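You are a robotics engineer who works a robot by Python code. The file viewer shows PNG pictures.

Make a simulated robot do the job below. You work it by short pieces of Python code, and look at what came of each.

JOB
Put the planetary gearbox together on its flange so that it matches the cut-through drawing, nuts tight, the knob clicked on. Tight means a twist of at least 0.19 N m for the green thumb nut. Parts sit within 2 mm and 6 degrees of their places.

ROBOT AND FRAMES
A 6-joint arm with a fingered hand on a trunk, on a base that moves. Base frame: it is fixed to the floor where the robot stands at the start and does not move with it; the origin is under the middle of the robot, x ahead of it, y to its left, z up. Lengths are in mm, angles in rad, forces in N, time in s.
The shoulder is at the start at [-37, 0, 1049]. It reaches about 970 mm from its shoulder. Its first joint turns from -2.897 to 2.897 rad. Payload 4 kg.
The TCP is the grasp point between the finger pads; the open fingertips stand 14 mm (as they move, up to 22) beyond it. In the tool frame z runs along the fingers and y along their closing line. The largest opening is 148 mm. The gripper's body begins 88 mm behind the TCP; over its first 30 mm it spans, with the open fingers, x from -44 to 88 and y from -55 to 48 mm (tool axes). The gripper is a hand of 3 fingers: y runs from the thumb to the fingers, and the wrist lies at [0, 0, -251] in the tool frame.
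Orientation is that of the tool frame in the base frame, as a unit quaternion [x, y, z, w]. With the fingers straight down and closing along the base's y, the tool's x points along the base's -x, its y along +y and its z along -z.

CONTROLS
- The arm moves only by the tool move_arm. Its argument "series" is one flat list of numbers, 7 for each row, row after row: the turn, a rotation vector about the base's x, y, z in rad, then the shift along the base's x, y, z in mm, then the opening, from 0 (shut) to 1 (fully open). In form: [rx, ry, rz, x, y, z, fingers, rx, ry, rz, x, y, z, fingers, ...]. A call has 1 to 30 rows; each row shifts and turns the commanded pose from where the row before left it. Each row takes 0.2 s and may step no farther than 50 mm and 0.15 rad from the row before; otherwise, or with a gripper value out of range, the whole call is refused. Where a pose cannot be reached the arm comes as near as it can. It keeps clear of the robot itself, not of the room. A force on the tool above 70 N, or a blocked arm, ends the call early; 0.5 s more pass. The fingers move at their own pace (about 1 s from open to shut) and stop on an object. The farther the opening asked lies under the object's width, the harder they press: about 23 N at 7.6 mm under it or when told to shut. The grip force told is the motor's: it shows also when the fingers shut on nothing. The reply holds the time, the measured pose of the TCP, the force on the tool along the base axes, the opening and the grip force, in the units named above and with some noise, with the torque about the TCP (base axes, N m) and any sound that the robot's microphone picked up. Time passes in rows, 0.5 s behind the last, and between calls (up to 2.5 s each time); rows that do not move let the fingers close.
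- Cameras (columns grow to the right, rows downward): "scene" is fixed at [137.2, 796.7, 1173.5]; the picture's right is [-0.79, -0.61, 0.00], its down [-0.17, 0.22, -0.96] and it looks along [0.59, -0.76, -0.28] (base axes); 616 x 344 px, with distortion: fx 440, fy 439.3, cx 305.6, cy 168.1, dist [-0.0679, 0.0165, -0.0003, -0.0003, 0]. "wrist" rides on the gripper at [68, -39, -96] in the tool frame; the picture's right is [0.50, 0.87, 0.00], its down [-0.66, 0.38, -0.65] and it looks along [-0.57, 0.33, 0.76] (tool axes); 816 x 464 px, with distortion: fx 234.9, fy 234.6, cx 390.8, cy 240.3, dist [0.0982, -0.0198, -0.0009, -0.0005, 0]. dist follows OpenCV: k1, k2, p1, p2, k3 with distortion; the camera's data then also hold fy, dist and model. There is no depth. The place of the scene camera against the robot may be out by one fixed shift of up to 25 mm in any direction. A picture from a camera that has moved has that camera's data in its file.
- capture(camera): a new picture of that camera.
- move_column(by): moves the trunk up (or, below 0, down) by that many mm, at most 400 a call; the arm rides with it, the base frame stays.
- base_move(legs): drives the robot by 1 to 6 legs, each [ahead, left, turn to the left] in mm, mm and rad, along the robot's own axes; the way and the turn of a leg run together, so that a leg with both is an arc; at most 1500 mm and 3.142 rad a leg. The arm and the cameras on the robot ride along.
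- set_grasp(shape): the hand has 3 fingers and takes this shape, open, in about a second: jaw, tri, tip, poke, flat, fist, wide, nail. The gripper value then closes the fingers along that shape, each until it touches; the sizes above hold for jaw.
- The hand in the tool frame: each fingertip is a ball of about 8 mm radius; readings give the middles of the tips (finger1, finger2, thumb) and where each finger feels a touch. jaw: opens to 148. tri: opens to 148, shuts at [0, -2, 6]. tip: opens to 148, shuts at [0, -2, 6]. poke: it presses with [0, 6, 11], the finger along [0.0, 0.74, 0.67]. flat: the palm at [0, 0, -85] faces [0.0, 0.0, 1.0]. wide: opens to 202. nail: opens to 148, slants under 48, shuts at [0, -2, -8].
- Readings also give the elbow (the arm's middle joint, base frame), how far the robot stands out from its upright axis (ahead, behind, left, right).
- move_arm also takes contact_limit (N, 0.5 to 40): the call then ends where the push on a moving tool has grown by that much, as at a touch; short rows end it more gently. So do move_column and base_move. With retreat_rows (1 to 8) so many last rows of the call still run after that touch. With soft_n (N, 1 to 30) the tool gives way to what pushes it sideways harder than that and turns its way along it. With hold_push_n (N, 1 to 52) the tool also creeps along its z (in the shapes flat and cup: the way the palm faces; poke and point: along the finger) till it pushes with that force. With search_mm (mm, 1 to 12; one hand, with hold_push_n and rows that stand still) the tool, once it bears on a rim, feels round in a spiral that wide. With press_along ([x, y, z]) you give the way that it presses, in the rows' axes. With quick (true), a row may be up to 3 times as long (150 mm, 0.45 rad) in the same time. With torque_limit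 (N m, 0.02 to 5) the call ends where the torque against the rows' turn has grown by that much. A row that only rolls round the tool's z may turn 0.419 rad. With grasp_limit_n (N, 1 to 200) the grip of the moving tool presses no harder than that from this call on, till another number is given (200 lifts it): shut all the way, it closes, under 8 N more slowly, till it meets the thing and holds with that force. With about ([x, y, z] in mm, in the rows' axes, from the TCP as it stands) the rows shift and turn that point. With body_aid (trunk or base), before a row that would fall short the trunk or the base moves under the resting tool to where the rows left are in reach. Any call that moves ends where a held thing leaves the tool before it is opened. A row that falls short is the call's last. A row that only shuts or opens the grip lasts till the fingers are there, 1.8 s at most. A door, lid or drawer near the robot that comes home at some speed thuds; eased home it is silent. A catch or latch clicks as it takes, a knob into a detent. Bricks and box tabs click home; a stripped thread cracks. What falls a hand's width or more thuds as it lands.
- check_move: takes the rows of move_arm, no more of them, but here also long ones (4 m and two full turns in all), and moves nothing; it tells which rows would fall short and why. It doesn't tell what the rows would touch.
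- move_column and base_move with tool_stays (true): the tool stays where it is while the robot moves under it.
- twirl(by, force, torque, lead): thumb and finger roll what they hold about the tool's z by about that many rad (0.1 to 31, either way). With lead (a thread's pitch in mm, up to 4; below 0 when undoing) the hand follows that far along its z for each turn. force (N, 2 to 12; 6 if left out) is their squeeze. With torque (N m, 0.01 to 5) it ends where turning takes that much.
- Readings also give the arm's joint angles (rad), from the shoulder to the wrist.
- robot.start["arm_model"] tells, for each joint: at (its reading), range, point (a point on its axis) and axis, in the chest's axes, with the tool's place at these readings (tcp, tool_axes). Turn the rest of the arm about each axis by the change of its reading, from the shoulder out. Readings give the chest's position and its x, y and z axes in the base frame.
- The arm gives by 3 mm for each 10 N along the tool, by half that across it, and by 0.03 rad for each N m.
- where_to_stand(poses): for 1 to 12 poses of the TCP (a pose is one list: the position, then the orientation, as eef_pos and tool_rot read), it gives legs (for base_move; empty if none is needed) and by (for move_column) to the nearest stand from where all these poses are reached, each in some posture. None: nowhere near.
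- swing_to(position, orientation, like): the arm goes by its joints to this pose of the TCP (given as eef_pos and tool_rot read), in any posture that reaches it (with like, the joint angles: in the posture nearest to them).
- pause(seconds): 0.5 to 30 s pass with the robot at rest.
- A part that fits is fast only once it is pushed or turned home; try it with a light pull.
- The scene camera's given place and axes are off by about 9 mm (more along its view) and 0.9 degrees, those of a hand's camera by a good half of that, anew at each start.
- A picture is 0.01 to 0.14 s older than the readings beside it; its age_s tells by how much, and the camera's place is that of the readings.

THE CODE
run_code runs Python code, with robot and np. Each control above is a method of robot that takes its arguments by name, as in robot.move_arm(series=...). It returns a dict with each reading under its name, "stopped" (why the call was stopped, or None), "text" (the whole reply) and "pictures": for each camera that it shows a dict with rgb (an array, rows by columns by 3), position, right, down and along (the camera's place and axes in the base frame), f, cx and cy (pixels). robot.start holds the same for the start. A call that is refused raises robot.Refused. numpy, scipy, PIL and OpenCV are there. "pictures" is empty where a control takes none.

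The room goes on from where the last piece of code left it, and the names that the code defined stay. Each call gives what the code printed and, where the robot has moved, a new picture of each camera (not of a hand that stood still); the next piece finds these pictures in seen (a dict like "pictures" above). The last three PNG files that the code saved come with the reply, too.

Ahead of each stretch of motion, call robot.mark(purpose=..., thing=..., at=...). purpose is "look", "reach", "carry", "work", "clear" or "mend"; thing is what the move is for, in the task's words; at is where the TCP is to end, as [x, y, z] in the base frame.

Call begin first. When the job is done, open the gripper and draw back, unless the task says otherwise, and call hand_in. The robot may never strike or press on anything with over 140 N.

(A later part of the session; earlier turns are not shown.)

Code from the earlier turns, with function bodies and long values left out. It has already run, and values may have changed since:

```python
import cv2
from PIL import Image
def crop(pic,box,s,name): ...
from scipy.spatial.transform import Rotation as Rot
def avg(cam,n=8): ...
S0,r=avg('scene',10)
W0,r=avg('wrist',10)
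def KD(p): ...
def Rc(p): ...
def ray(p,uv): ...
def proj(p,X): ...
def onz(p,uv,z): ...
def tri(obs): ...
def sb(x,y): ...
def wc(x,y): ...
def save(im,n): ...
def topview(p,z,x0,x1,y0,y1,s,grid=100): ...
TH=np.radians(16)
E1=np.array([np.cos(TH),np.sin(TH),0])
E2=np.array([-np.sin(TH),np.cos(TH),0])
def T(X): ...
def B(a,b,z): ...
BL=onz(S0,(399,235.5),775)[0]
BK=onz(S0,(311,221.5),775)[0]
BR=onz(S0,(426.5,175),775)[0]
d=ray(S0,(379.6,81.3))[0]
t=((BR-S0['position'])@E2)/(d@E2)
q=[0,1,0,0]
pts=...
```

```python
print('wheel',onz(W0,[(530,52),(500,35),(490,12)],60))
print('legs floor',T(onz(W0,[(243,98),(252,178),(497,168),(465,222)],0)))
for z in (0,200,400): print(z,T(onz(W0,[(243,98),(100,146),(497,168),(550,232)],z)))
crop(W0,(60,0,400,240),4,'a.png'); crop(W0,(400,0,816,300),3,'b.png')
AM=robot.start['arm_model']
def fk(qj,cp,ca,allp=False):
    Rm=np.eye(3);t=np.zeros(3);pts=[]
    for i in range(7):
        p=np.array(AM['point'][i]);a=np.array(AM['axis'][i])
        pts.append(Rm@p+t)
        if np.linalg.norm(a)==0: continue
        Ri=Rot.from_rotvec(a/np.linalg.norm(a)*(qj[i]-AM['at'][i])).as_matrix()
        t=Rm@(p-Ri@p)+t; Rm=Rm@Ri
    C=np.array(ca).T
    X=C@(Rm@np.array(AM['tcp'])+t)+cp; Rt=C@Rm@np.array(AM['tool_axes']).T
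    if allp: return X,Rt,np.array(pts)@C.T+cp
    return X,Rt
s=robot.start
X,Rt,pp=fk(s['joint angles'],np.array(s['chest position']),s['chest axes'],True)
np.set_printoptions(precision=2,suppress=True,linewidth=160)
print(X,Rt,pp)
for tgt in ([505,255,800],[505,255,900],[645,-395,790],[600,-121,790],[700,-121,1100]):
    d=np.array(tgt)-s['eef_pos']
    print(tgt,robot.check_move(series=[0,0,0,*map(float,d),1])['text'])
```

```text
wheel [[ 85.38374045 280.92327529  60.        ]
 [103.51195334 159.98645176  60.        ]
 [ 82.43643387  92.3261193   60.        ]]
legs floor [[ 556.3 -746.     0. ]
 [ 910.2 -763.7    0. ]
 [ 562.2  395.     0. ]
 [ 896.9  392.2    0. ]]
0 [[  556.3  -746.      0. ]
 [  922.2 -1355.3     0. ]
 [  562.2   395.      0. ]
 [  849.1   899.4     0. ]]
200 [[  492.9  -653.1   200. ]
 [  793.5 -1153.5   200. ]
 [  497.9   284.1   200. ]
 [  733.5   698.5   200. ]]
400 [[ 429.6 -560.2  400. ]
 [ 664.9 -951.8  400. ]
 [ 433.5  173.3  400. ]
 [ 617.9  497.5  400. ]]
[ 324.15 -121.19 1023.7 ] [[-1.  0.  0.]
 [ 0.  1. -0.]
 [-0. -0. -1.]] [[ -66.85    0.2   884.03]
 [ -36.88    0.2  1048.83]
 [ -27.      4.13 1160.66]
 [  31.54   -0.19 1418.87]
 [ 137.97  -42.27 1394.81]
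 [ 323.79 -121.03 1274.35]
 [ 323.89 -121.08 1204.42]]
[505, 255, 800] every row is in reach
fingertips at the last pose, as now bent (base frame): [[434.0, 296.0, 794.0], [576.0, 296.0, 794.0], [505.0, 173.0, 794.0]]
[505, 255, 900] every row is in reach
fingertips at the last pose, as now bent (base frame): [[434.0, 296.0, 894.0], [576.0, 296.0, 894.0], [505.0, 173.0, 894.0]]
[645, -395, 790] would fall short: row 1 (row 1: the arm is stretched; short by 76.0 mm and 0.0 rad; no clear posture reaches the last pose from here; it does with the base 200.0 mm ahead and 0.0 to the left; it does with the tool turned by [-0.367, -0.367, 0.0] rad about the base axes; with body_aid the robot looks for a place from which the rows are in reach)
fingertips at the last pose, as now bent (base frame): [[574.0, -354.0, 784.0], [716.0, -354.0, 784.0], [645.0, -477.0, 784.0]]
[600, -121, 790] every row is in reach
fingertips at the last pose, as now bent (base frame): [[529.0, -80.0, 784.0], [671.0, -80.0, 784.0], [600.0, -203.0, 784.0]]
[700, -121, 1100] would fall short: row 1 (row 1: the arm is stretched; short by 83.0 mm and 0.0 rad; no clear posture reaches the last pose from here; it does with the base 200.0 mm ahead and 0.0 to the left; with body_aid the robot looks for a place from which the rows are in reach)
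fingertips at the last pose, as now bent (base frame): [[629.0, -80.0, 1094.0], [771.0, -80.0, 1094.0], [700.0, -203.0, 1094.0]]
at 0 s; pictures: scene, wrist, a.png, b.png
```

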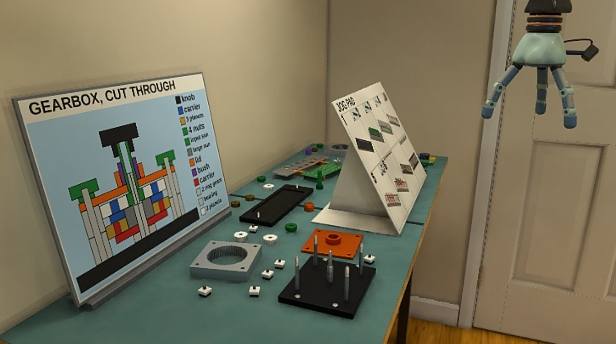

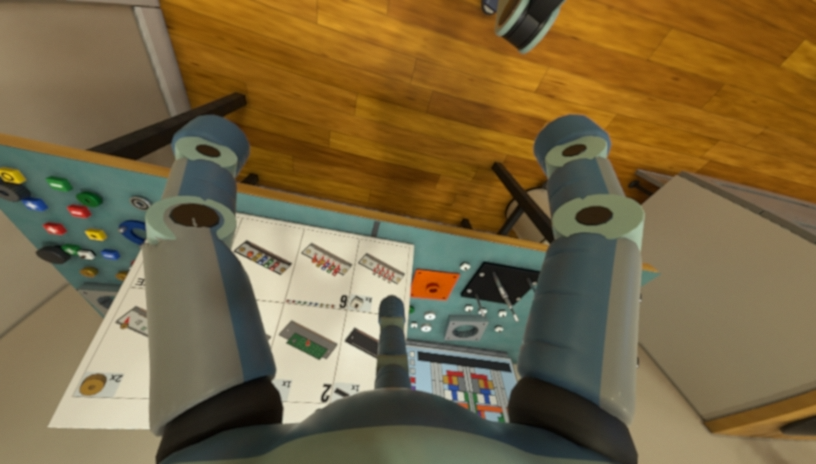

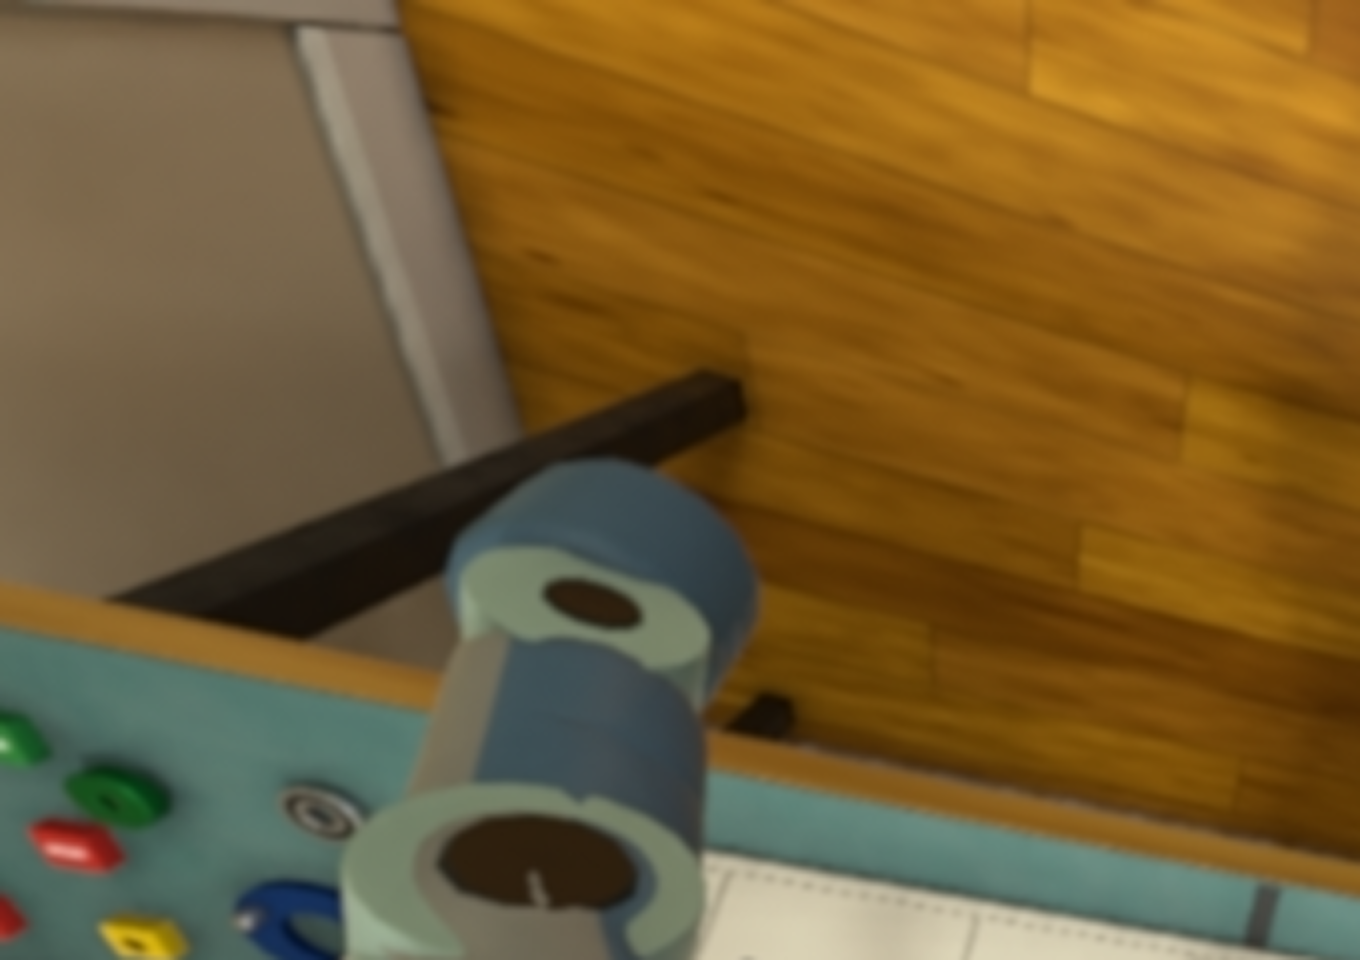

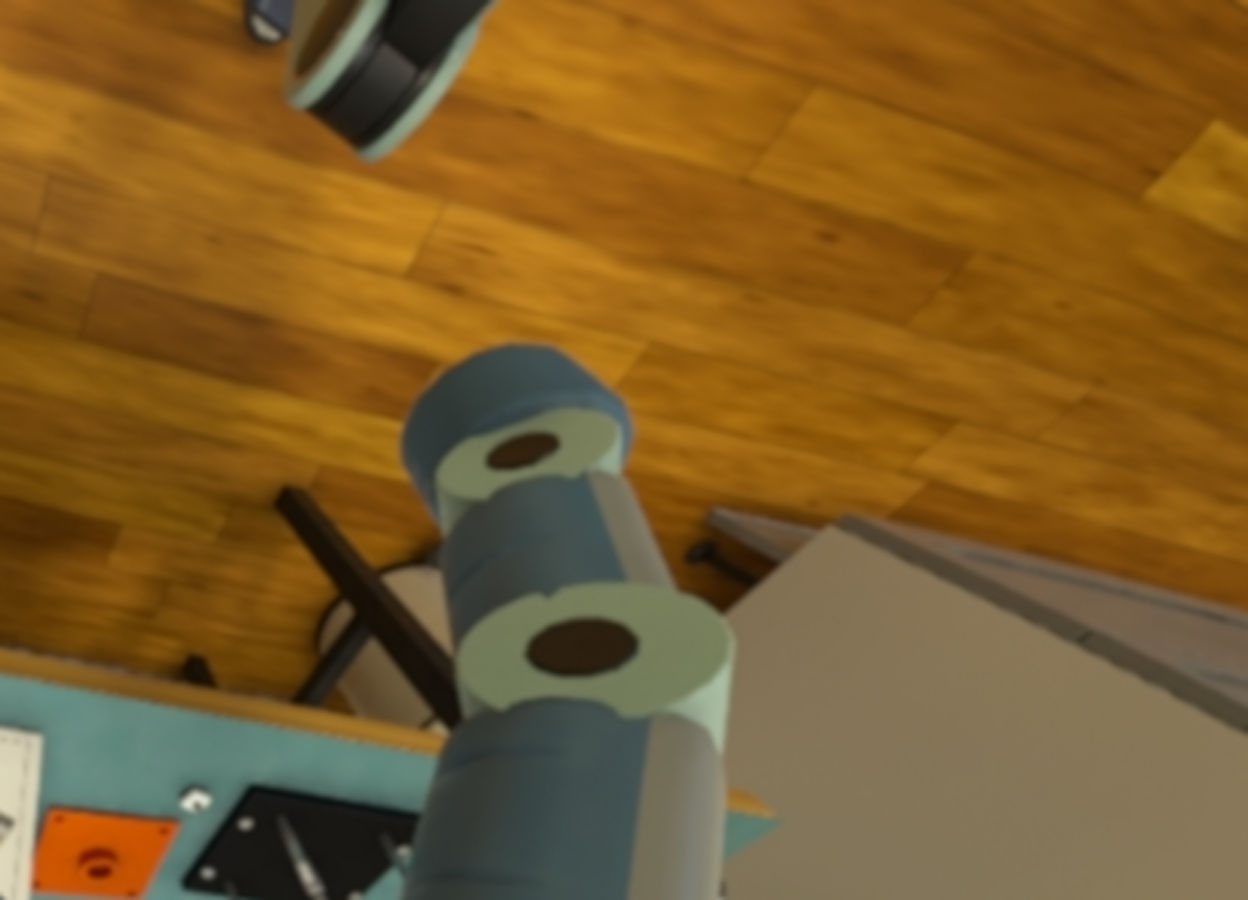

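```python
print('right wall',T(onz(W0,[(160,10),(190,108)],0)))
ps=[robot.capture(camera='wrist')['pictures']['wrist'] for i in range(8)]
print('cam noise',np.std([p['position'] for p in ps],0),np.std([p['along'] for p in ps],0)*1000)
R0=np.diag([-1.,1,-1])
def Ryaw(y): return Rot.from_euler('z',y,degrees=True).as_matrix()@R0
st=dict(robot.start); LOG=[]; PICS={}
GAP=148.
opn=1.0
def pos(): return np.array(st['eef_pos'],float)
def rot(): return Rot.from_quat(st['tool_rot']).as_matrix()
def yaw_of(Rm): M=Rm@R0; return np.degrees(np.arctan2(M[1,0]-M[0,1],M[0,0]+M[1,1]))
def upd(r,show=True):
    global st
    st=dict(r); LOG.append({k:v for k,v in r.items() if k!='pictures'})
    if show:
        Rm=rot()
        print('t%.1f'%r['time'],'pos',r['eef_pos'],'T',T(pos()),'yaw %.1f'%yaw_of(Rm),'tilt',np.round(np.degrees(Rm[:2,2]),2),'F',r['contact_force'],'M',r['wrist_torque'],'gap',r['finger_gap'],'grip',r['grasp_force'],'stop',r['stopped'])
        known=('time','eef_pos','tool_rot','contact_force','wrist_torque','finger_gap','grasp_force','shape','fingertips','joint angles','elbow','trunk travel','robot x','stands out','chest')
        for l in r['text'].split('\n'):
            if not l.startswith(known): print('   >',l)
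    return r
def path(wps,step=42.,rad=40.,p0=None,ease=True):
    P=[pos() if p0 is None else np.array(p0,float)]+[np.array(w,float) for w in wps]
    pts=[P[0]]
    for i in range(1,len(P)-1):
        a,b,c=P[i-1],P[i],P[i+1]; l1=np.linalg.norm(b-a);l2=np.linalg.norm(c-b)
        r=min(rad,l1*.5,l2*.5)
        u=b+(a-b)/max(l1,1e-6)*r; v=b+(c-b)/max(l2,1e-6)*r
        for t in np.linspace(0,1,9): pts.append((1-t)**2*u+2*t*(1-t)*b+t*t*v)
    pts.append(P[-1]); pts=np.array(pts)
    s=np.r_[0,np.cumsum(np.linalg.norm(np.diff(pts,axis=0),axis=1))]
    return pts,s
def rows_for(wps,Rt=None,gap=None,step=42.,rad=40.,rwin=(0,1),gwin=(0,1),nmin=1):
    pts,s=path(wps,step,rad); L=s[-1]
    rv=np.zeros(3) if Rt is None else Rot.from_matrix(Rt@rot().T).as_rotvec()
    o1=opn if gap is None else gap/GAP
    n=max(nmin,1)
    while True:
        w=np.ones(n)
        if n>=3: w[0]=.5;w[-1]=.4
        if n>=6: w[0]=.35;w[1]=.75;w[-2]=.65;w[-1]=.25
        f=np.r_[0,np.cumsum(w)]/w.sum()
        fr=np.clip((f-rwin[0])/(rwin[1]-rwin[0]),0,1)
        if np.diff(f).max()*L<=step and np.diff(fr).max()*np.linalg.norm(rv)<=.14: break
        n+=1
    Pp=np.stack([np.interp(f*L,s,pts[:,k]) for k in range(3)],1)
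    fg=np.clip((f-gwin[0])/(gwin[1]-gwin[0]),0,1)
    rows=np.c_[np.diff(fr)[:,None]*rv,np.diff(Pp,axis=0),(opn+(o1-opn)*fg)[1:]]
    return rows,o1
def run(rows,show=True,**kw):
    global opn
    rows=np.atleast_2d(np.array(rows,float)); rows[:,6]=np.clip(rows[:,6],0,1)
    for i in range(0,len(rows),30):
        r=robot.move_arm(series=[float(x) for x in rows[i:i+30].ravel()],**kw); opn=float(rows[i:i+30][-1,6])
        upd(r,show and (i+30>=len(rows) or r['stopped']))
        if r['stopped']: break
    return r
def chk(rows):
    out=robot.check_move(series=[float(x) for x in np.array(rows)[:30].ravel()])['text'].split('\n')[0]
    return out
def go(wps,yaw=None,gap=None,step=42.,rad=40.,rwin=(0,1),gwin=(0,1),nmin=1,Rt=None,check=True,**kw):
    if yaw is not None: Rt=Ryaw(yaw)
    rows,o1=rows_for(wps,Rt,gap,step,rad,rwin,gwin,nmin)
    if check:
        c=chk(rows)
        if not c.startswith('every'): raise Exception(c)
    return run(rows,**kw)
def mark(purpose,thing,at): robot.mark(purpose=purpose,thing=thing,at=[float(x) for x in at])
def snap(name,n=6):
    p,_=avg('wrist',n); p['tcp']=pos(); p['Rt']=rot(); p['st']=LOG[-1]; PICS[name]=p; return p
W0['tcp']=pos();W0['Rt']=rot();PICS['start']=W0
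mark('reach','bearing',[320,-270,1130])
go([[320,-270,1130]],yaw=-30,gap=60)
print(st['text'])
```

```text
right wall [[ 368.6 -953.4    0. ]
 [ 652.2 -951.4    0. ]]
cam noise [0. 0. 0.] [0. 0. 0.]
t1.9 pos [320.0, -270.9, 1129.5] T [ 232.9 -348.6 1129.5] yaw -30.0 tilt [-0.14 -0.08] F [-0.2, 0.3, 0.5] M [0.02, -0.01, -0.01] gap 69.1 grip 10.4 stop None
   > joints allow a turn about the tool's z of: [4.712, -1.047]
time: 1.9
eef_pos: [320.0, -270.9, 1129.5]
tool_rot: [0.259, 0.966, -0.001, -0.001]
contact_force: [-0.2, 0.3, 0.5]
wrist_torque: [0.02, -0.01, -0.01]
finger_gap: 69.1
grasp_force: 10.4
shape: jaw
fingertips: [[35.2, 19.7, 5.2], [-35.5, 19.8, 5.6], [0.3, -45.3, 5.9]]
joint angles: [0.745, 0.033, 0.0, 1.599, 0.122, 1.381, -1.805]
elbow: [62.7, -33.0, 1407.9]
joints allow a turn about the tool's z of: [4.712, -1.047]
trunk travel left (down, up): [-200.0, 117.0]
robot x, y, heading: [-4.5, -2.3, 0.003]
stands out: [394.0, 309.0, 356.0, 342.0]
chest position: [-66.3, 0.2, 1054.2]
chest axes: [[0.9839, 0.0, -0.179], [0.0, 1.0, 0.0], [0.179, 0.0, 0.9839]]
at 2 s; pictures: scene, wrist
```

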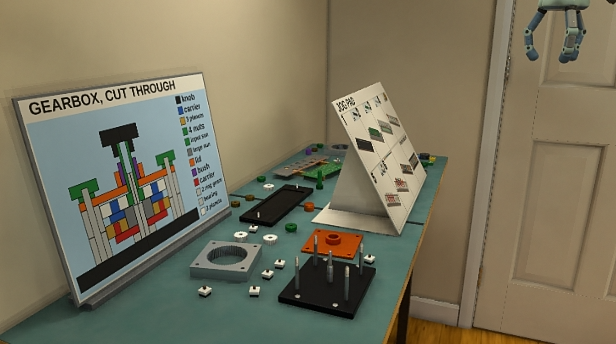

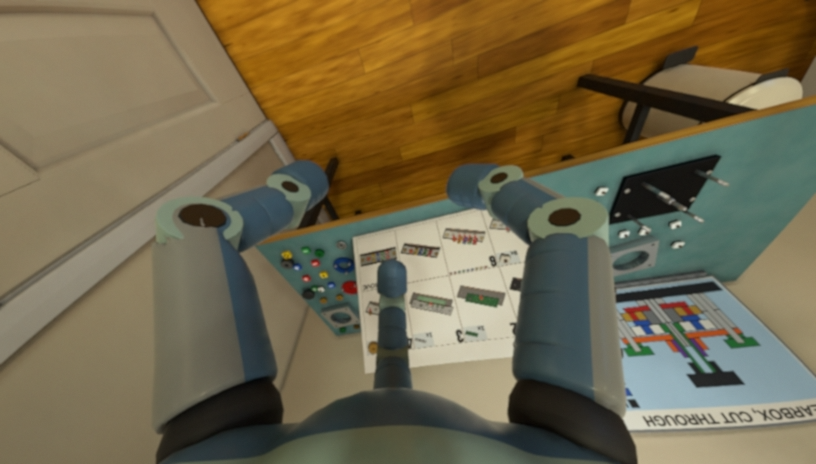

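```python
W1=snap('w1'); S1,_=avg('scene',6)
crop(S1,(500,0,616,80),9,'a.png'); crop(W1,(240,190,520,390),5,'b.png'); crop(S0,(470,0,616,140),8,'c.png')
print(W1['position'],W1['along'], (W1['position']-pos())@rot())
```

```text
[ 239.6 -269.9 1226.2] [ 0.65 -0.   -0.76] [ 70.25 -39.59 -96.5 ]
at 2 s; pictures: a.png, b.png, c.png
```

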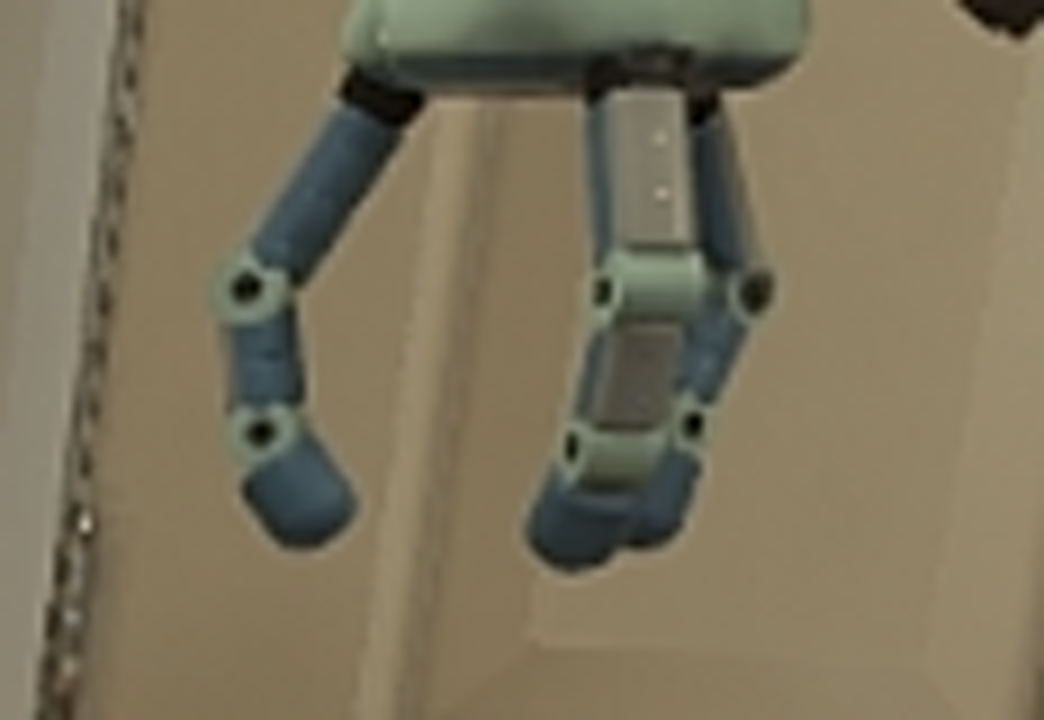

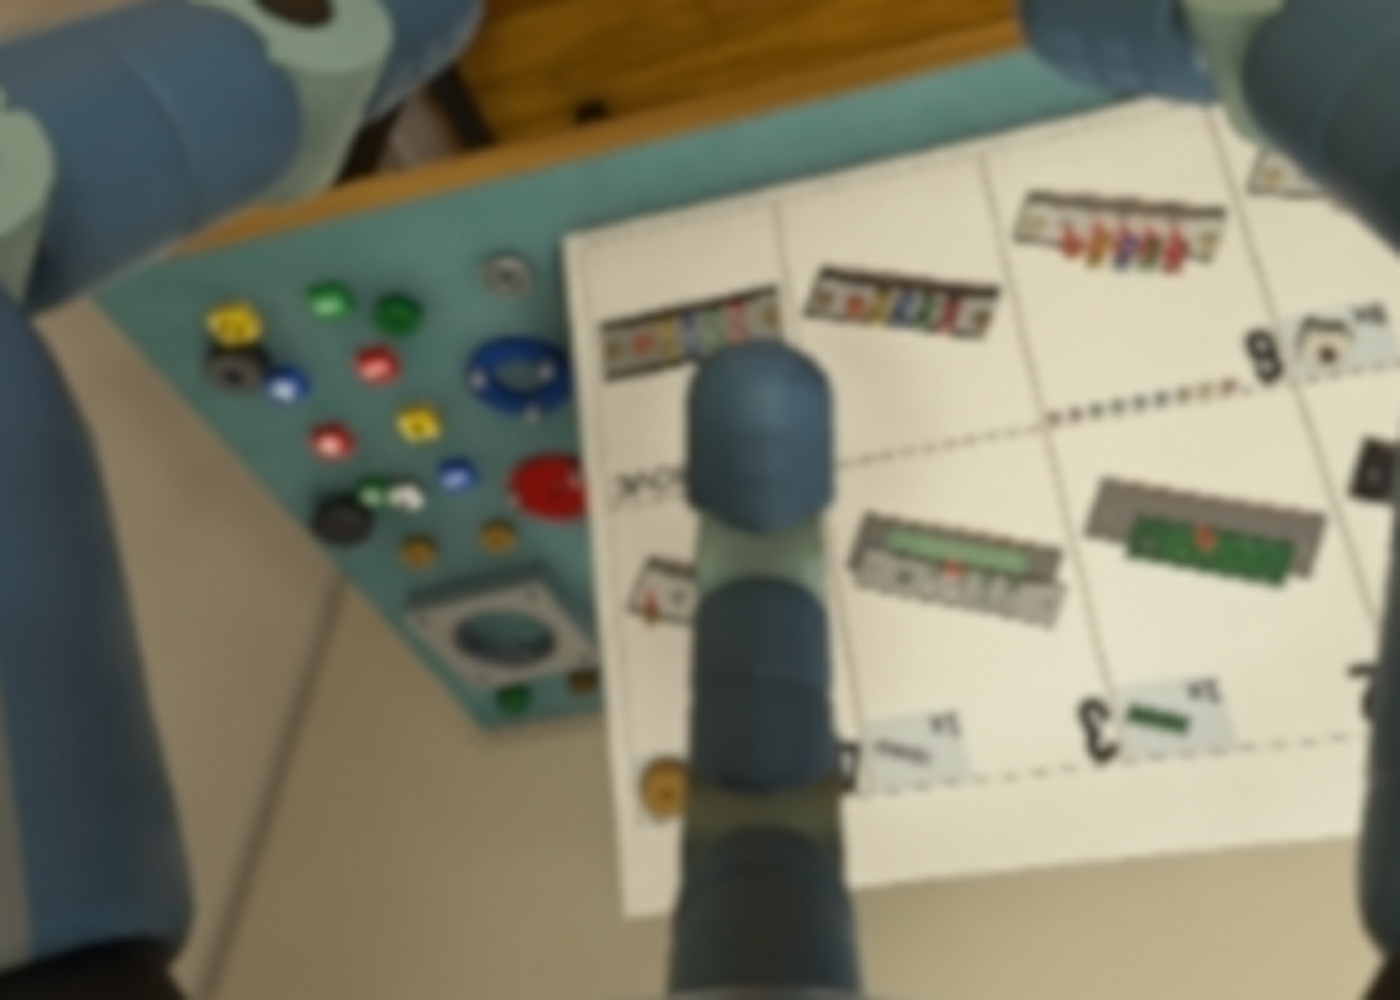

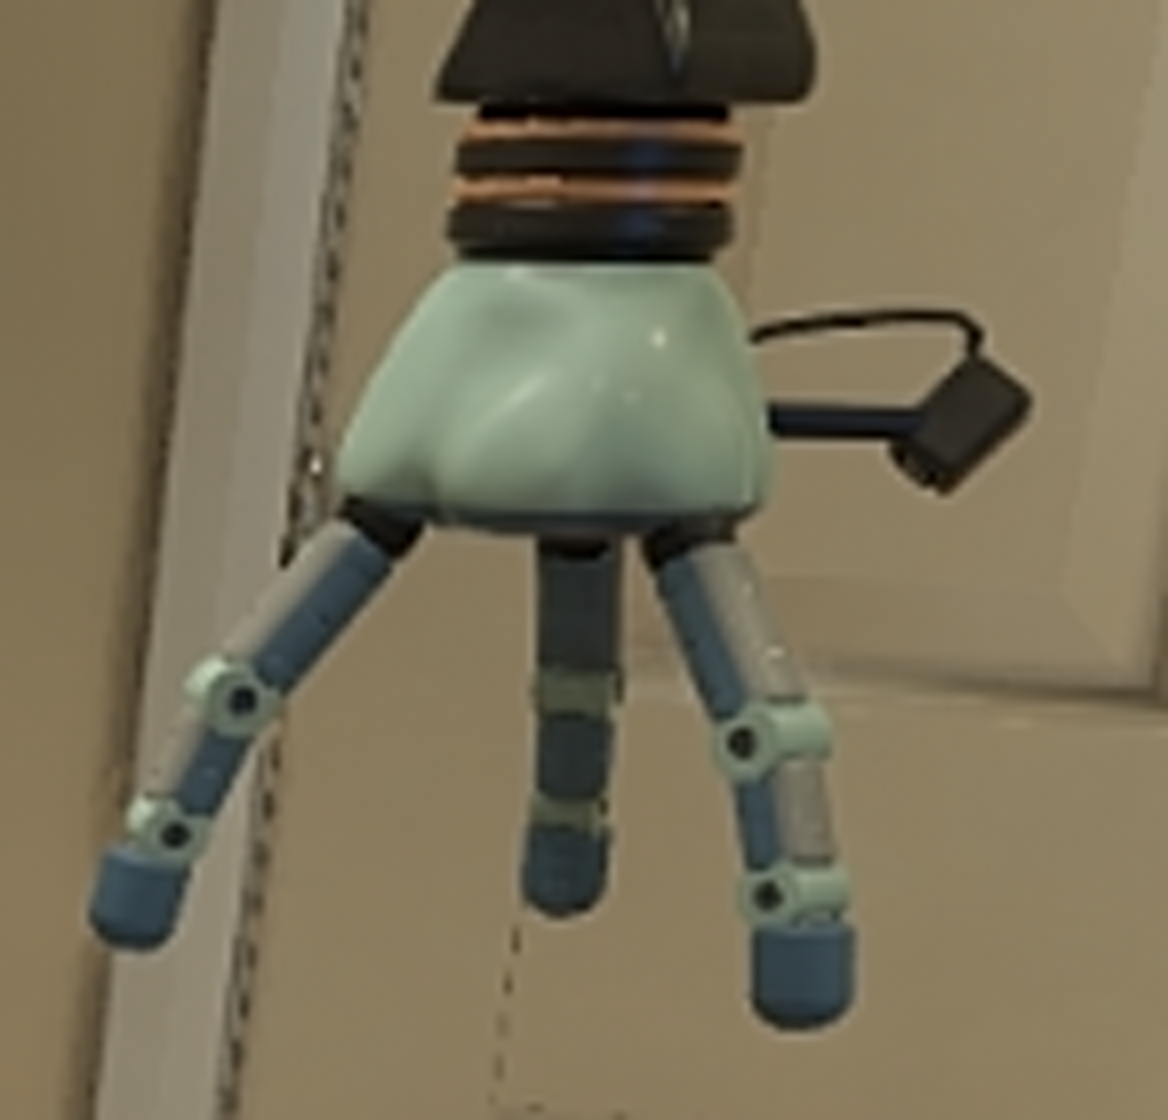

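```python
def drive(a,b,hd=TH,**kw):
    x,y,h=st['robot x, y, heading']; d=B(a,b,0)[:2]-[x,y]; dh=hd-h
    m=h+dh/2; k=1 if abs(dh)<1e-3 else (dh/2)/np.sin(dh/2)
    leg=[k*(d[0]*np.cos(m)+d[1]*np.sin(m)),k*(-d[0]*np.sin(m)+d[1]*np.cos(m)),dh]
    r=robot.base_move(legs=[[float(v) for v in leg]],**kw); upd(r)
    x,y,h=st['robot x, y, heading']; print('robot',T([x,y,0]),np.degrees(h),'out',st['stands out'],'chest',T(st['chest position']))
    return r
mark('reach','bearing',B(510,-620,1130))
drive(190,-350)
W2=snap('w2')
```

```text
t5.7 pos [665.0, -456.0, 1130.4] T [ 513.5 -621.6 1130.4] yaw -14.3 tilt [-0.26 -0.2 ] F [-0.2, -0.3, -0.1] M [0.02, 0.01, -0.02] gap 59.1 grip 0.0 stop None
robot [ 193.4 -350.5    0. ] 15.469860468532229 out [393.0, 309.0, 356.0, 339.0] chest [ 129.4 -349.8 1054.6]
at 6 s; pictures: scene, wrist
```

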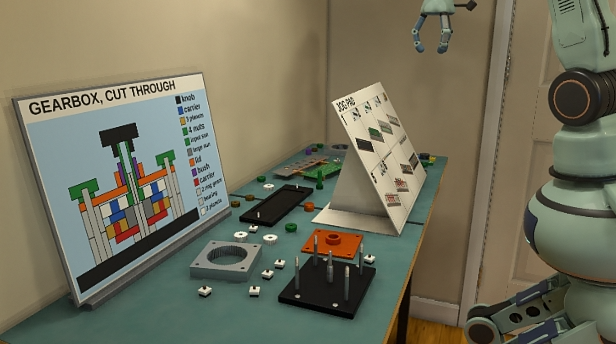

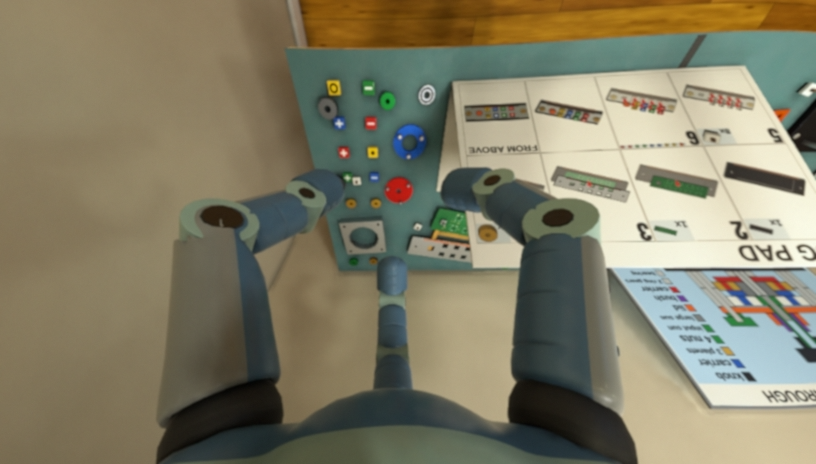

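```python
S2,_=avg('scene',6)
def onb(p,uv,b):
    d=ray(p,uv); t=(b-p['position']@E2)/(d@E2); return p['position']+d*t[:,None]
print('chest front',T(onb(S2,[(524,225),(545,265),(548,97),(560,140)],-350)),'knee',T(onb(S2,[(465,335)],-200)))
def zoom(p,box,s,name,pts=None,curves=None,gain=1.,gamma=1.):
    x0,y0,x1,y1=[int(round(v)) for v in box]; im=p['rgbf'] if 'rgbf' in p else p['rgb'].astype(np.float32)
    M=np.float32([[s,0,-x0*s],[0,s,-y0*s]])
    o=cv2.warpAffine(im,M,(int((x1-x0)*s),int((y1-y0)*s)),flags=cv2.INTER_CUBIC)
    o=np.clip(255*(np.clip(o*gain,0,255)/255)**gamma,0,255).astype(np.uint8)
    if pts is not None:
        for u,v in pts: cv2.drawMarker(o,(int(round((u-x0)*s)),int(round((v-y0)*s))),(255,0,255),cv2.MARKER_CROSS,9,1)
    if curves is not None:
        for c in curves:
            for u,v in c:
                if abs(u)<1e4 and abs(v)<1e4: cv2.circle(o,(int(round((u-x0)*s)),int(round((v-y0)*s))),1,(255,0,255),-1)
    if name: save(o,name)
    return o
zoom(W2,(280,40,500,280),6,'a.png',gamma=.8)
zoom(W2,(600,20,816,280),5,'b.png',gamma=.8)
zoom(W1,(560,120,780,300),6,'c.png',gamma=.8)
```

```text
chest front [[ 220.7 -350.   751.8]
 [ 160.1 -350.   656.1]
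 [ 210.7 -350.  1057.3]
 [ 173.7 -350.   964. ]] knee [[ 324.5 -200.   519.2]]
at 6 s; pictures: a.png, b.png, c.png
```

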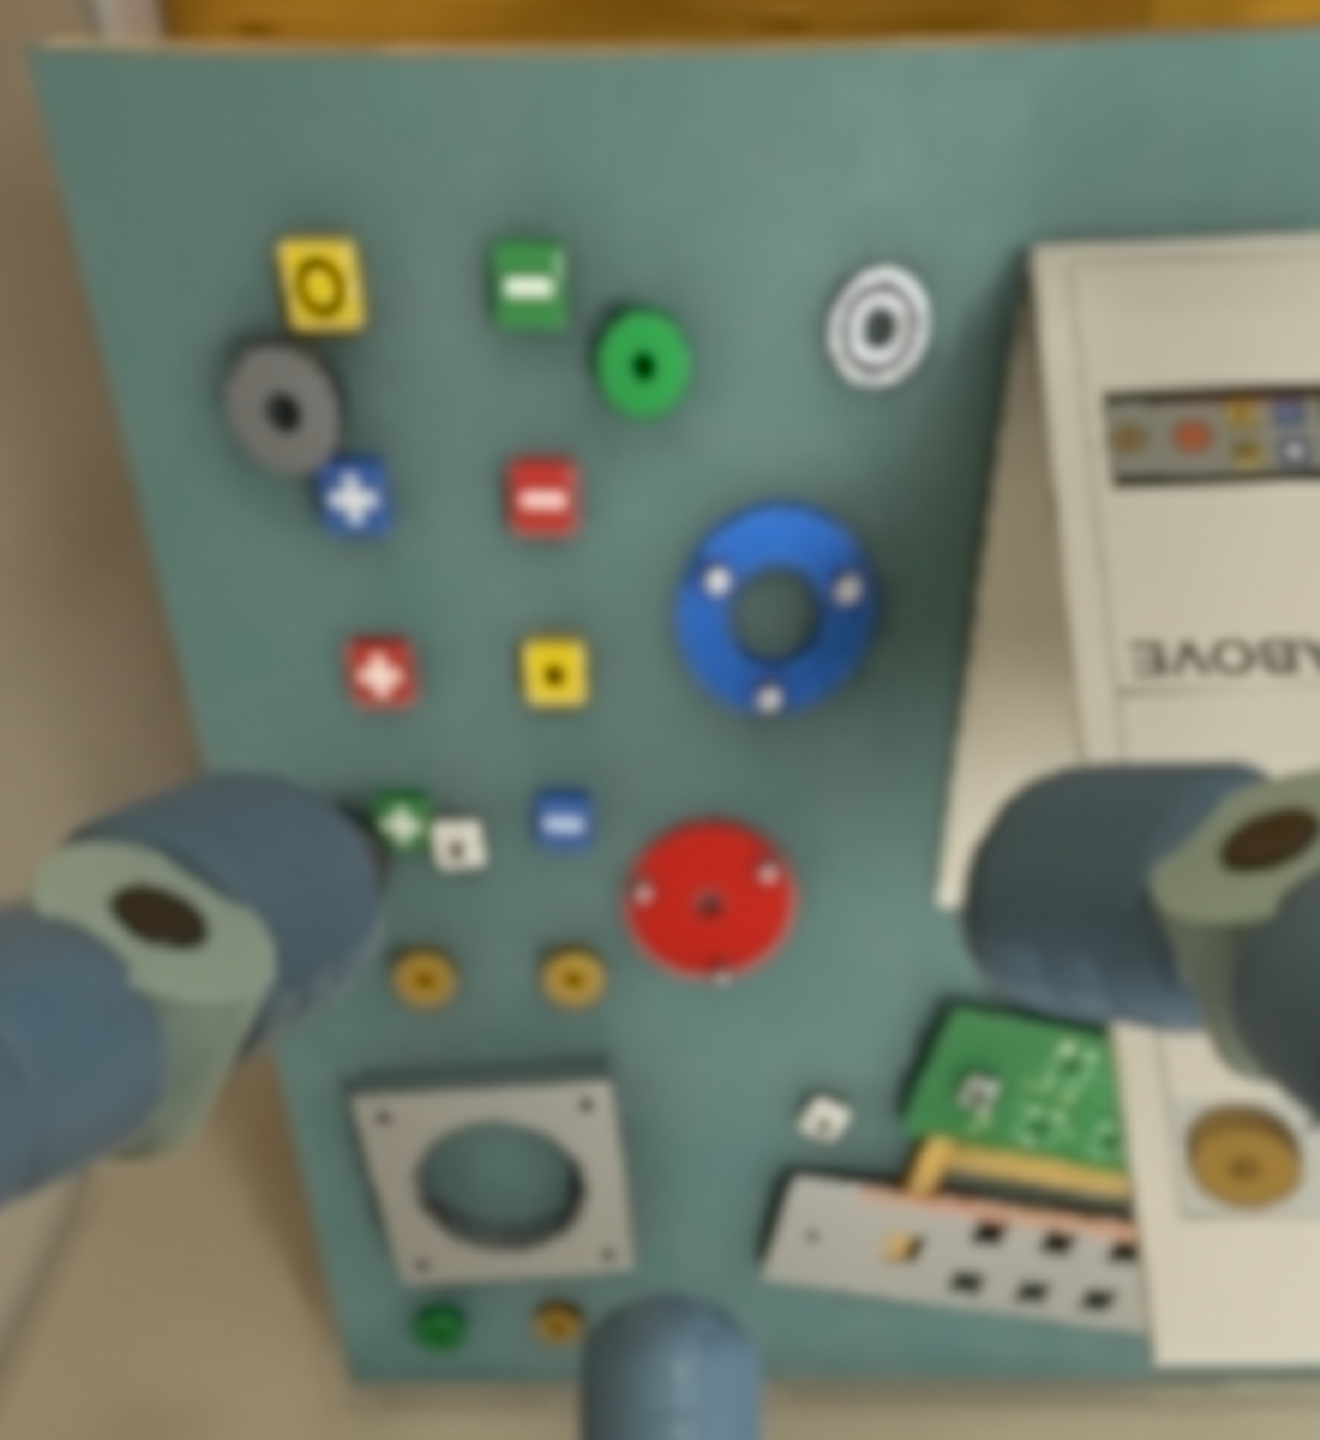

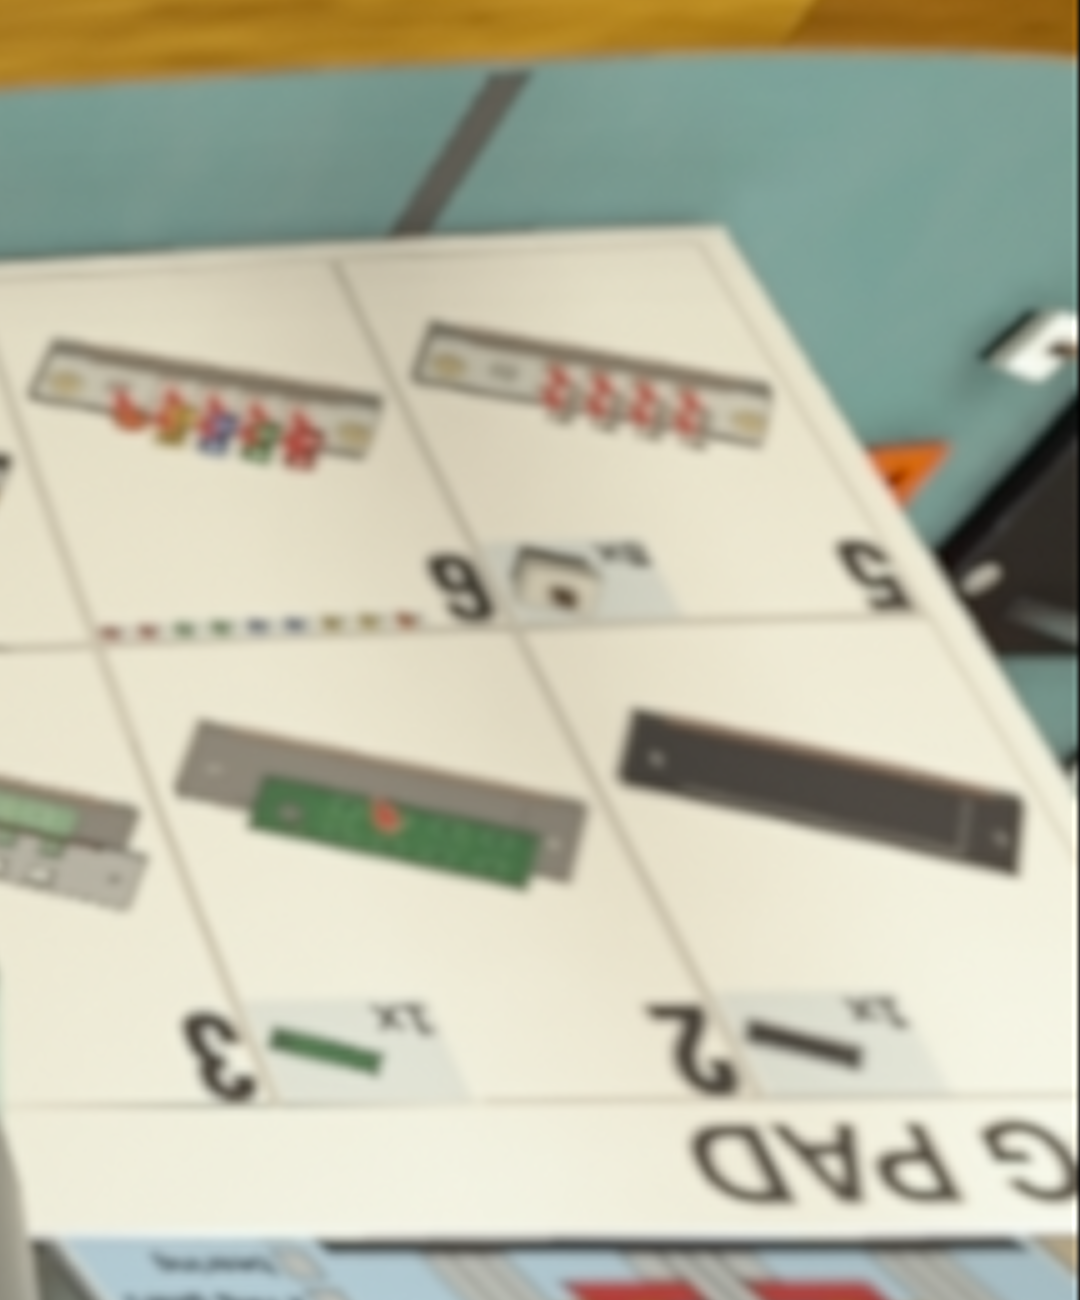

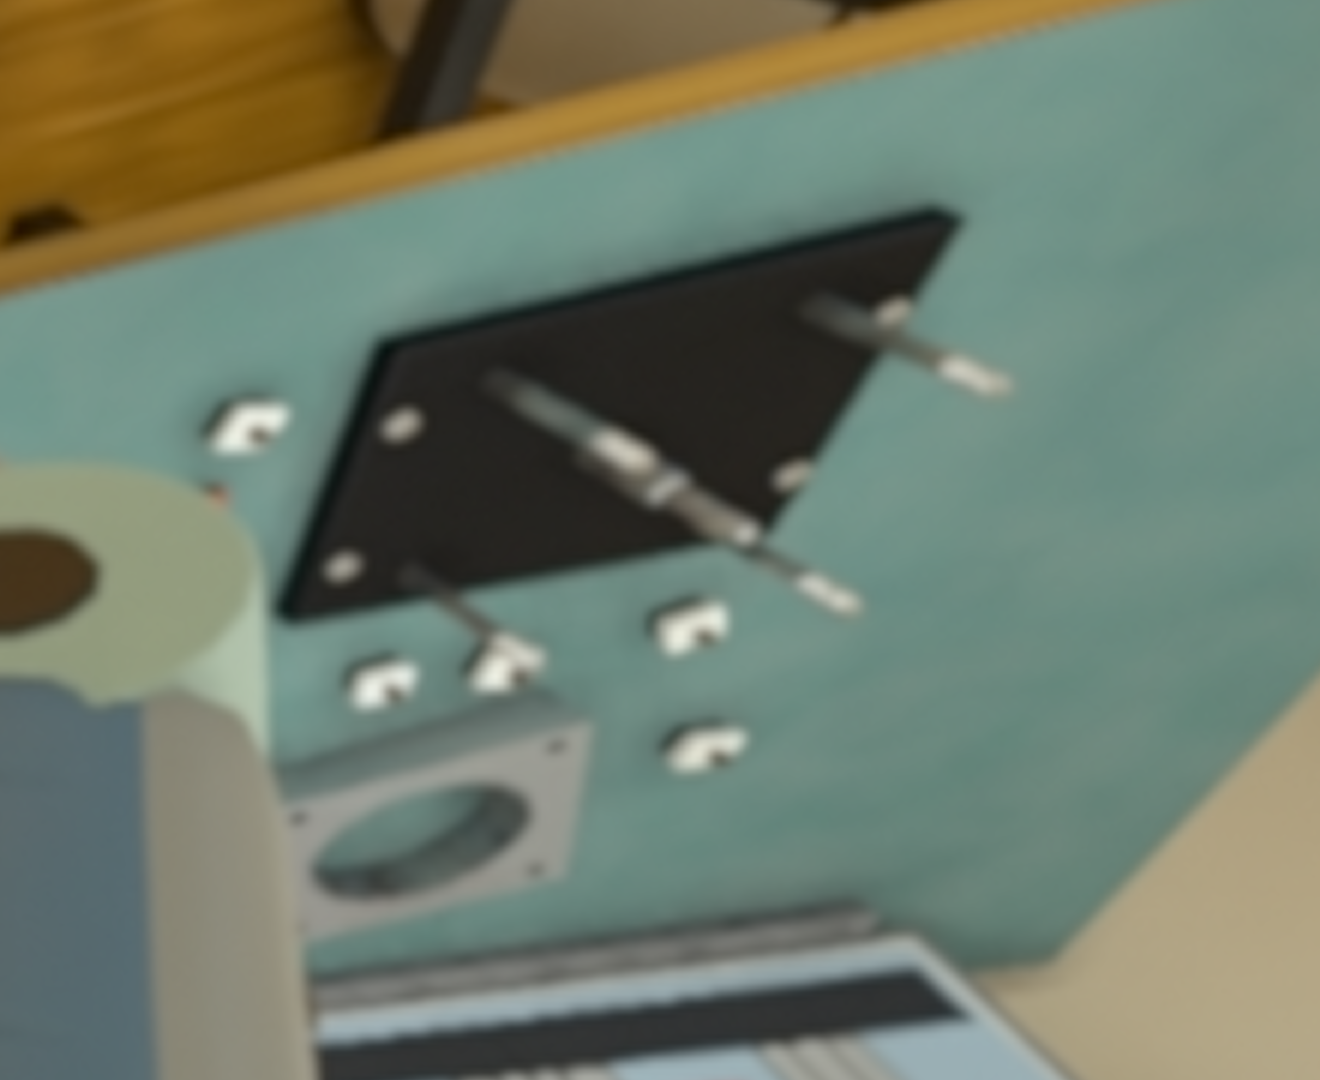

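```python
for n in PICS:
    p=PICS[n]; print(n,(p['position']-p['tcp'])@p['Rt'], Rot.from_matrix(p['Rt'].T@Rc(p).T).as_rotvec(degrees=True))
for n,p in (('reply',st['pictures'].get('wrist')),('seen',seen['wrist'])):
    if p: print(n,p['position'],(p['position']-pos())@rot(),p['age_s'])
print(W2['position'])
def Z(box0,s): return lambda x,y:(box0[0]+x/s,box0[1]+y/s)
def Cc(box0,s): return lambda x,y:(box0[0]+(x+.5)/s-.5,box0[1]+(y+.5)/s-.5)
w2a=Z((280,40),6);w2b=Z((600,20),5);w1c=Z((560,120),6);w1b=Cc((240,190),5);w0b=Cc((0,130),6)
PICS['scene']=S0
OBS={}
def ob(name,**kw):
    OBS.setdefault(name,{}).update(kw)
ob('yelO',w2=w2a(320,286),w1=w1b(234,326),start=w0b(42,283))
ob('grnM',w2=w2a(528,287),w1=w1b(329,305),start=w0b(336,331))
ob('redM',w2=w2a(542,499),w1=w1b(375,369),start=w0b(459,496))
ob('bluP',w2=w2a(353,499),w1=w1b(284,388),start=w0b(187,456))
ob('redP',w2=w2a(379,677),w1=w1b(330,444),start=w0b(314,601))
ob('yelD',w2=w2a(554,676),w1=w1b(418,427),start=w0b(562,636))
ob('bluM',w2=w2a(563,824),w1=w1b(456,477),start=w0b(651,753))
ob('bear',w2=w2a(879,327),w1=w1b(507,276),start=w0b(838,441))
ob('nutA',w2=w2a(644,366),w1=w1b(397,318),start=w0b(524,424))
ob('sunL',w2=w2a(283,412),w1=w1b(234,376),start=w0b(20,377))
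ob('br1',w2=w2a(423,980),w1=w1b(417,553),start=w0b(528,858))
ob('br2',w2=w2a(573,980),w1=w1b(497,539))
ob('r2h1',w2=w2a(383,1117),start=w0b(513,978))
ob('cardBR',w2=w2a(1033,246),w1=w1b(564,237))
ob('cardTR',w2=w2a(1156,1364),w1=w1b(625,916),scene=(379.6,81.3))
ob('cardBL',w2=w2b(724,227),start=wc(205,92),scene=(399,235.5))
ob('scr1',start=wc(536,366),scene=sb(776,648),w1=w1c(342,567))
ob('scr2',start=wc(611,267),scene=sb(937,681),w1=w1c(401,424),w2=w2b(982,579))
ob('scr3',start=wc(830,414),scene=sb(637,830),w1=w1c(793,474))
ob('scr4',start=wc(928,322),scene=sb(826,875),w1=w1c(893,311))
ob('r1h2',start=wc(440,562),scene=sb(426,581),w1=w1c(298,819))
ob('r1h3',start=wc(624,564),scene=sb(363,690),w1=w1c(557,746))
ob('r1h4',start=wc(580,654),scene=sb(135,670),w1=w1c(536,869))
ob('lidh2',start=wc(237,259),scene=sb(937,531)); ob('lidh3',start=wc(447,283),scene=sb(895,622),w2=w2b(897,477)); ob('lidh4',start=wc(383,407),scene=sb(686,592))
ob('wp1',start=wc(300,521),scene=sb(501,538)); ob('wp2',start=wc(276,593),scene=sb(354,522))
s0c=Cc((240,130),7)
ob('nutD',w2=w2a(440,1328),w1=w1b(513,700),scene=s0c(560,103)); ob('br3',w2=w2a(558,1325),w1=w1b(582,683),scene=s0c(522,132))
ob('tabFR',w2=w2a(30,50),scene=(447.5,156.5)); ob('tabBR',w2=w2a(353,1379),w1=w1b(484,730),scene=s0c(505,95))
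from scipy.optimize import least_squares
CAL=np.zeros(6); SCAL=np.zeros(6); VC={}
def corr(p,c):
    # c: shift (camera axes, mm) and turn (camera axes, deg)
    q=dict(p); M=Rc(p); q['position']=p['position']+c[:3]@M
    M2=Rot.from_rotvec(np.radians(c[3:])).as_matrix().T@M
    q['right'],q['down'],q['along']=M2; return q
def cam(n):
    p=PICS[n]
    if n.startswith('scene'): return corr(p,SCAL)
    return corr(p,CAL+VC.get(n,np.zeros(6)))
PT={}
def BA(sv=(.4,.08),verbose=True,extra=None):
    global CAL,SCAL
    names=[k for k in OBS if len(OBS[k])>1]; views=sorted({v for k in names for v in OBS[k] if not v.startswith('scene')})
    X0=[tri([(cam(v),uv) for v,uv in OBS[k].items()])[0] for k in names]
    x0=np.r_[CAL,SCAL,np.concatenate([VC.get(v,np.zeros(6)) for v in views]),np.ravel(X0)]
    byv={}
    for i,k in enumerate(names):
        for v,uv in OBS[k].items(): byv.setdefault(v,[]).append((i,uv))
    def res(x,det=False):
        c=x[:6];s=x[6:12];V=x[12:12+6*len(views)].reshape(-1,6);X=x[12+6*len(views):].reshape(-1,3)
        out=[c/[3,3,3,.5,.5,.5],s/[15,15,15,1,1,1],(V/np.repeat(sv,3)).ravel()];D={}
        for v,l in byv.items():
            p=corr(PICS[v],s if v.startswith('scene') else c+V[views.index(v)])
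            e=proj(p,X[[i for i,_ in l]])-np.array([u for _,u in l]); out.append(e.ravel()/.3)
            for (i,_),ee in zip(l,e): D[(names[i],v)]=ee
        return D if det else np.concatenate(out)
    r=least_squares(res,x0,loss='soft_l1',f_scale=2.)
    x=r.x; CAL=x[:6];SCAL=x[6:12]
    for i,v in enumerate(views): VC[v]=x[12+6*i:18+6*i]
    for k,X in zip(names,x[12+6*len(views):].reshape(-1,3)): PT[k]=X
    D=res(x,True); sd=np.sqrt(np.diag(np.linalg.inv(r.jac.T@r.jac)))
    print('CAL',CAL,'sd',sd[:6],'SCAL',SCAL,'rms',np.sqrt(np.mean([e@e for e in D.values()])/2))
    for k,e in D.items():
        if np.linalg.norm(e)>.9: print('  big',k,e)
    if verbose:
        for v in views: print(v,VC[v])
        for k in names: print(k,PT[k],T(PT[k]))
BA()
```

```text
start [ 67.4 -40.1 -96.4] [-36.86 -21.41  57.31]
w1 [ 70.25 -39.59 -96.5 ] [-36.96 -21.34  57.44]
w2 [ 68.26 -40.06 -94.19] [-37.09 -21.37  57.38]
seen [ 589.4 -477.7 1225. ] [ 68.26 -40.06 -94.19] 0.028
[ 589.4 -477.7 1225. ]
CAL [ 5.1   3.62  2.23 -0.01  0.53  0.13] sd [1.77 2.96 2.89 0.19 0.15 0.13] SCAL [-14.68   8.63   8.77  -0.95  -0.46  -0.57] rms 3.208286947415444
  big ('scr2', 'w2') [ 25.17 -34.27]
  big ('scr2', 'w1') [-0.92  0.76]
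  big ('cardBL', 'start') [ 2.09 -0.21]
  big ('scr2', 'start') [-0.99  0.35]
  big ('lidh3', 'start') [ 2.12 -0.06]
  big ('scr2', 'scene') [-2.53  1.04]
  big ('lidh3', 'scene') [ 1.02 -0.08]
start [ 0.19 -0.01 -0.1  -0.   -0.03  0.07]
w1 [-0.09 -0.04  0.36  0.05 -0.08 -0.08]
w2 [-0.02  0.11 -0.2  -0.05  0.17  0.01]
yelO [ 682.39 -535.3   774.58] [ 508.4 -702.7  774.6]
grnM [ 666.95 -483.17  773.67] [ 507.9 -648.3  773.7]
redM [ 714.91 -468.97  773.44] [ 558.  -647.9  773.4]
bluP [ 730.29 -521.19  774.24] [ 558.3 -702.3  774.2]
redP [ 778.83 -507.46  773.11] [ 608.8 -702.5  773.1]
yelD [ 762.75 -454.61  773.71] [ 607.9 -647.2  773.7]
bluM [ 810.36 -440.79  772.83] [ 657.5 -647.1  772.8]
bear [ 649.75 -390.06  771.  ] [ 517.1 -554.   771. ]
nutA [ 674.75 -449.1   776.41] [ 524.8 -617.7  776.4]
sunL [ 712.36 -541.55  780.34] [ 535.5 -716.9  780.3]
br1 [ 884.   -476.33  774.1 ] [ 718.5 -701.5  774.1]
br2 [ 867.37 -423.3   776.49] [ 717.1 -646.   776.5]
r2h1 [ 944.05 -480.48  783.67] [ 775.  -722.1  783.7]
cardBR [ 623.07 -357.83  771.75] [ 500.3 -515.7  771.8]
cardTR [ 768.63 -315.51 1029.63] [ 651.9 -515.1 1029.6]
cardBL [502.38  48.8  770.16] [496.4 -91.6 770.2]
scr1 [556.01 233.09 776.69] [598.7  70.8 776.7]
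scr2 [502.24 218.9  773.91] [543.1  72.  773.9]
scr3 [520.93 352.6  777.02] [597.9 195.4 777. ]
scr4 [462.55 335.6  777.16] [537.1 195.1 777.2]
r1h2 [678.32 284.61 783.56] [730.5  86.6 783.6]
r1h3 [638.39 354.74 783.55] [711.4 165.  783.6]
r1h4 [708.73 394.64 783.05] [790.1 184.  783. ]
lidh2 [569.52 103.24 768.82] [575.9 -57.7 768.8]
lidh3 [536.74 181.   771.39] [565.8  26.  771.4]
lidh4 [615.92 207.98 768.39] [649.4  30.2 768.4]
wp1 [696.75 224.21 772.33] [731.6  23.5 772.3]
wp2 [752.61 250.87 772.07] [792.6  33.7 772.1]
nutD [1066.02 -437.85  773.27] [ 904.  -714.7  773.3]
br3 [1051.64 -386.29  770.49] [ 904.4 -661.2  770.5]
tabFR [ 657.98 -608.51  765.06] [ 464.8 -766.3  765.1]
tabBR [1126.15 -470.15  761.67] [ 952.9 -762.3  761.7]
at 6 s; pictures: none, as the robot has not moved
```

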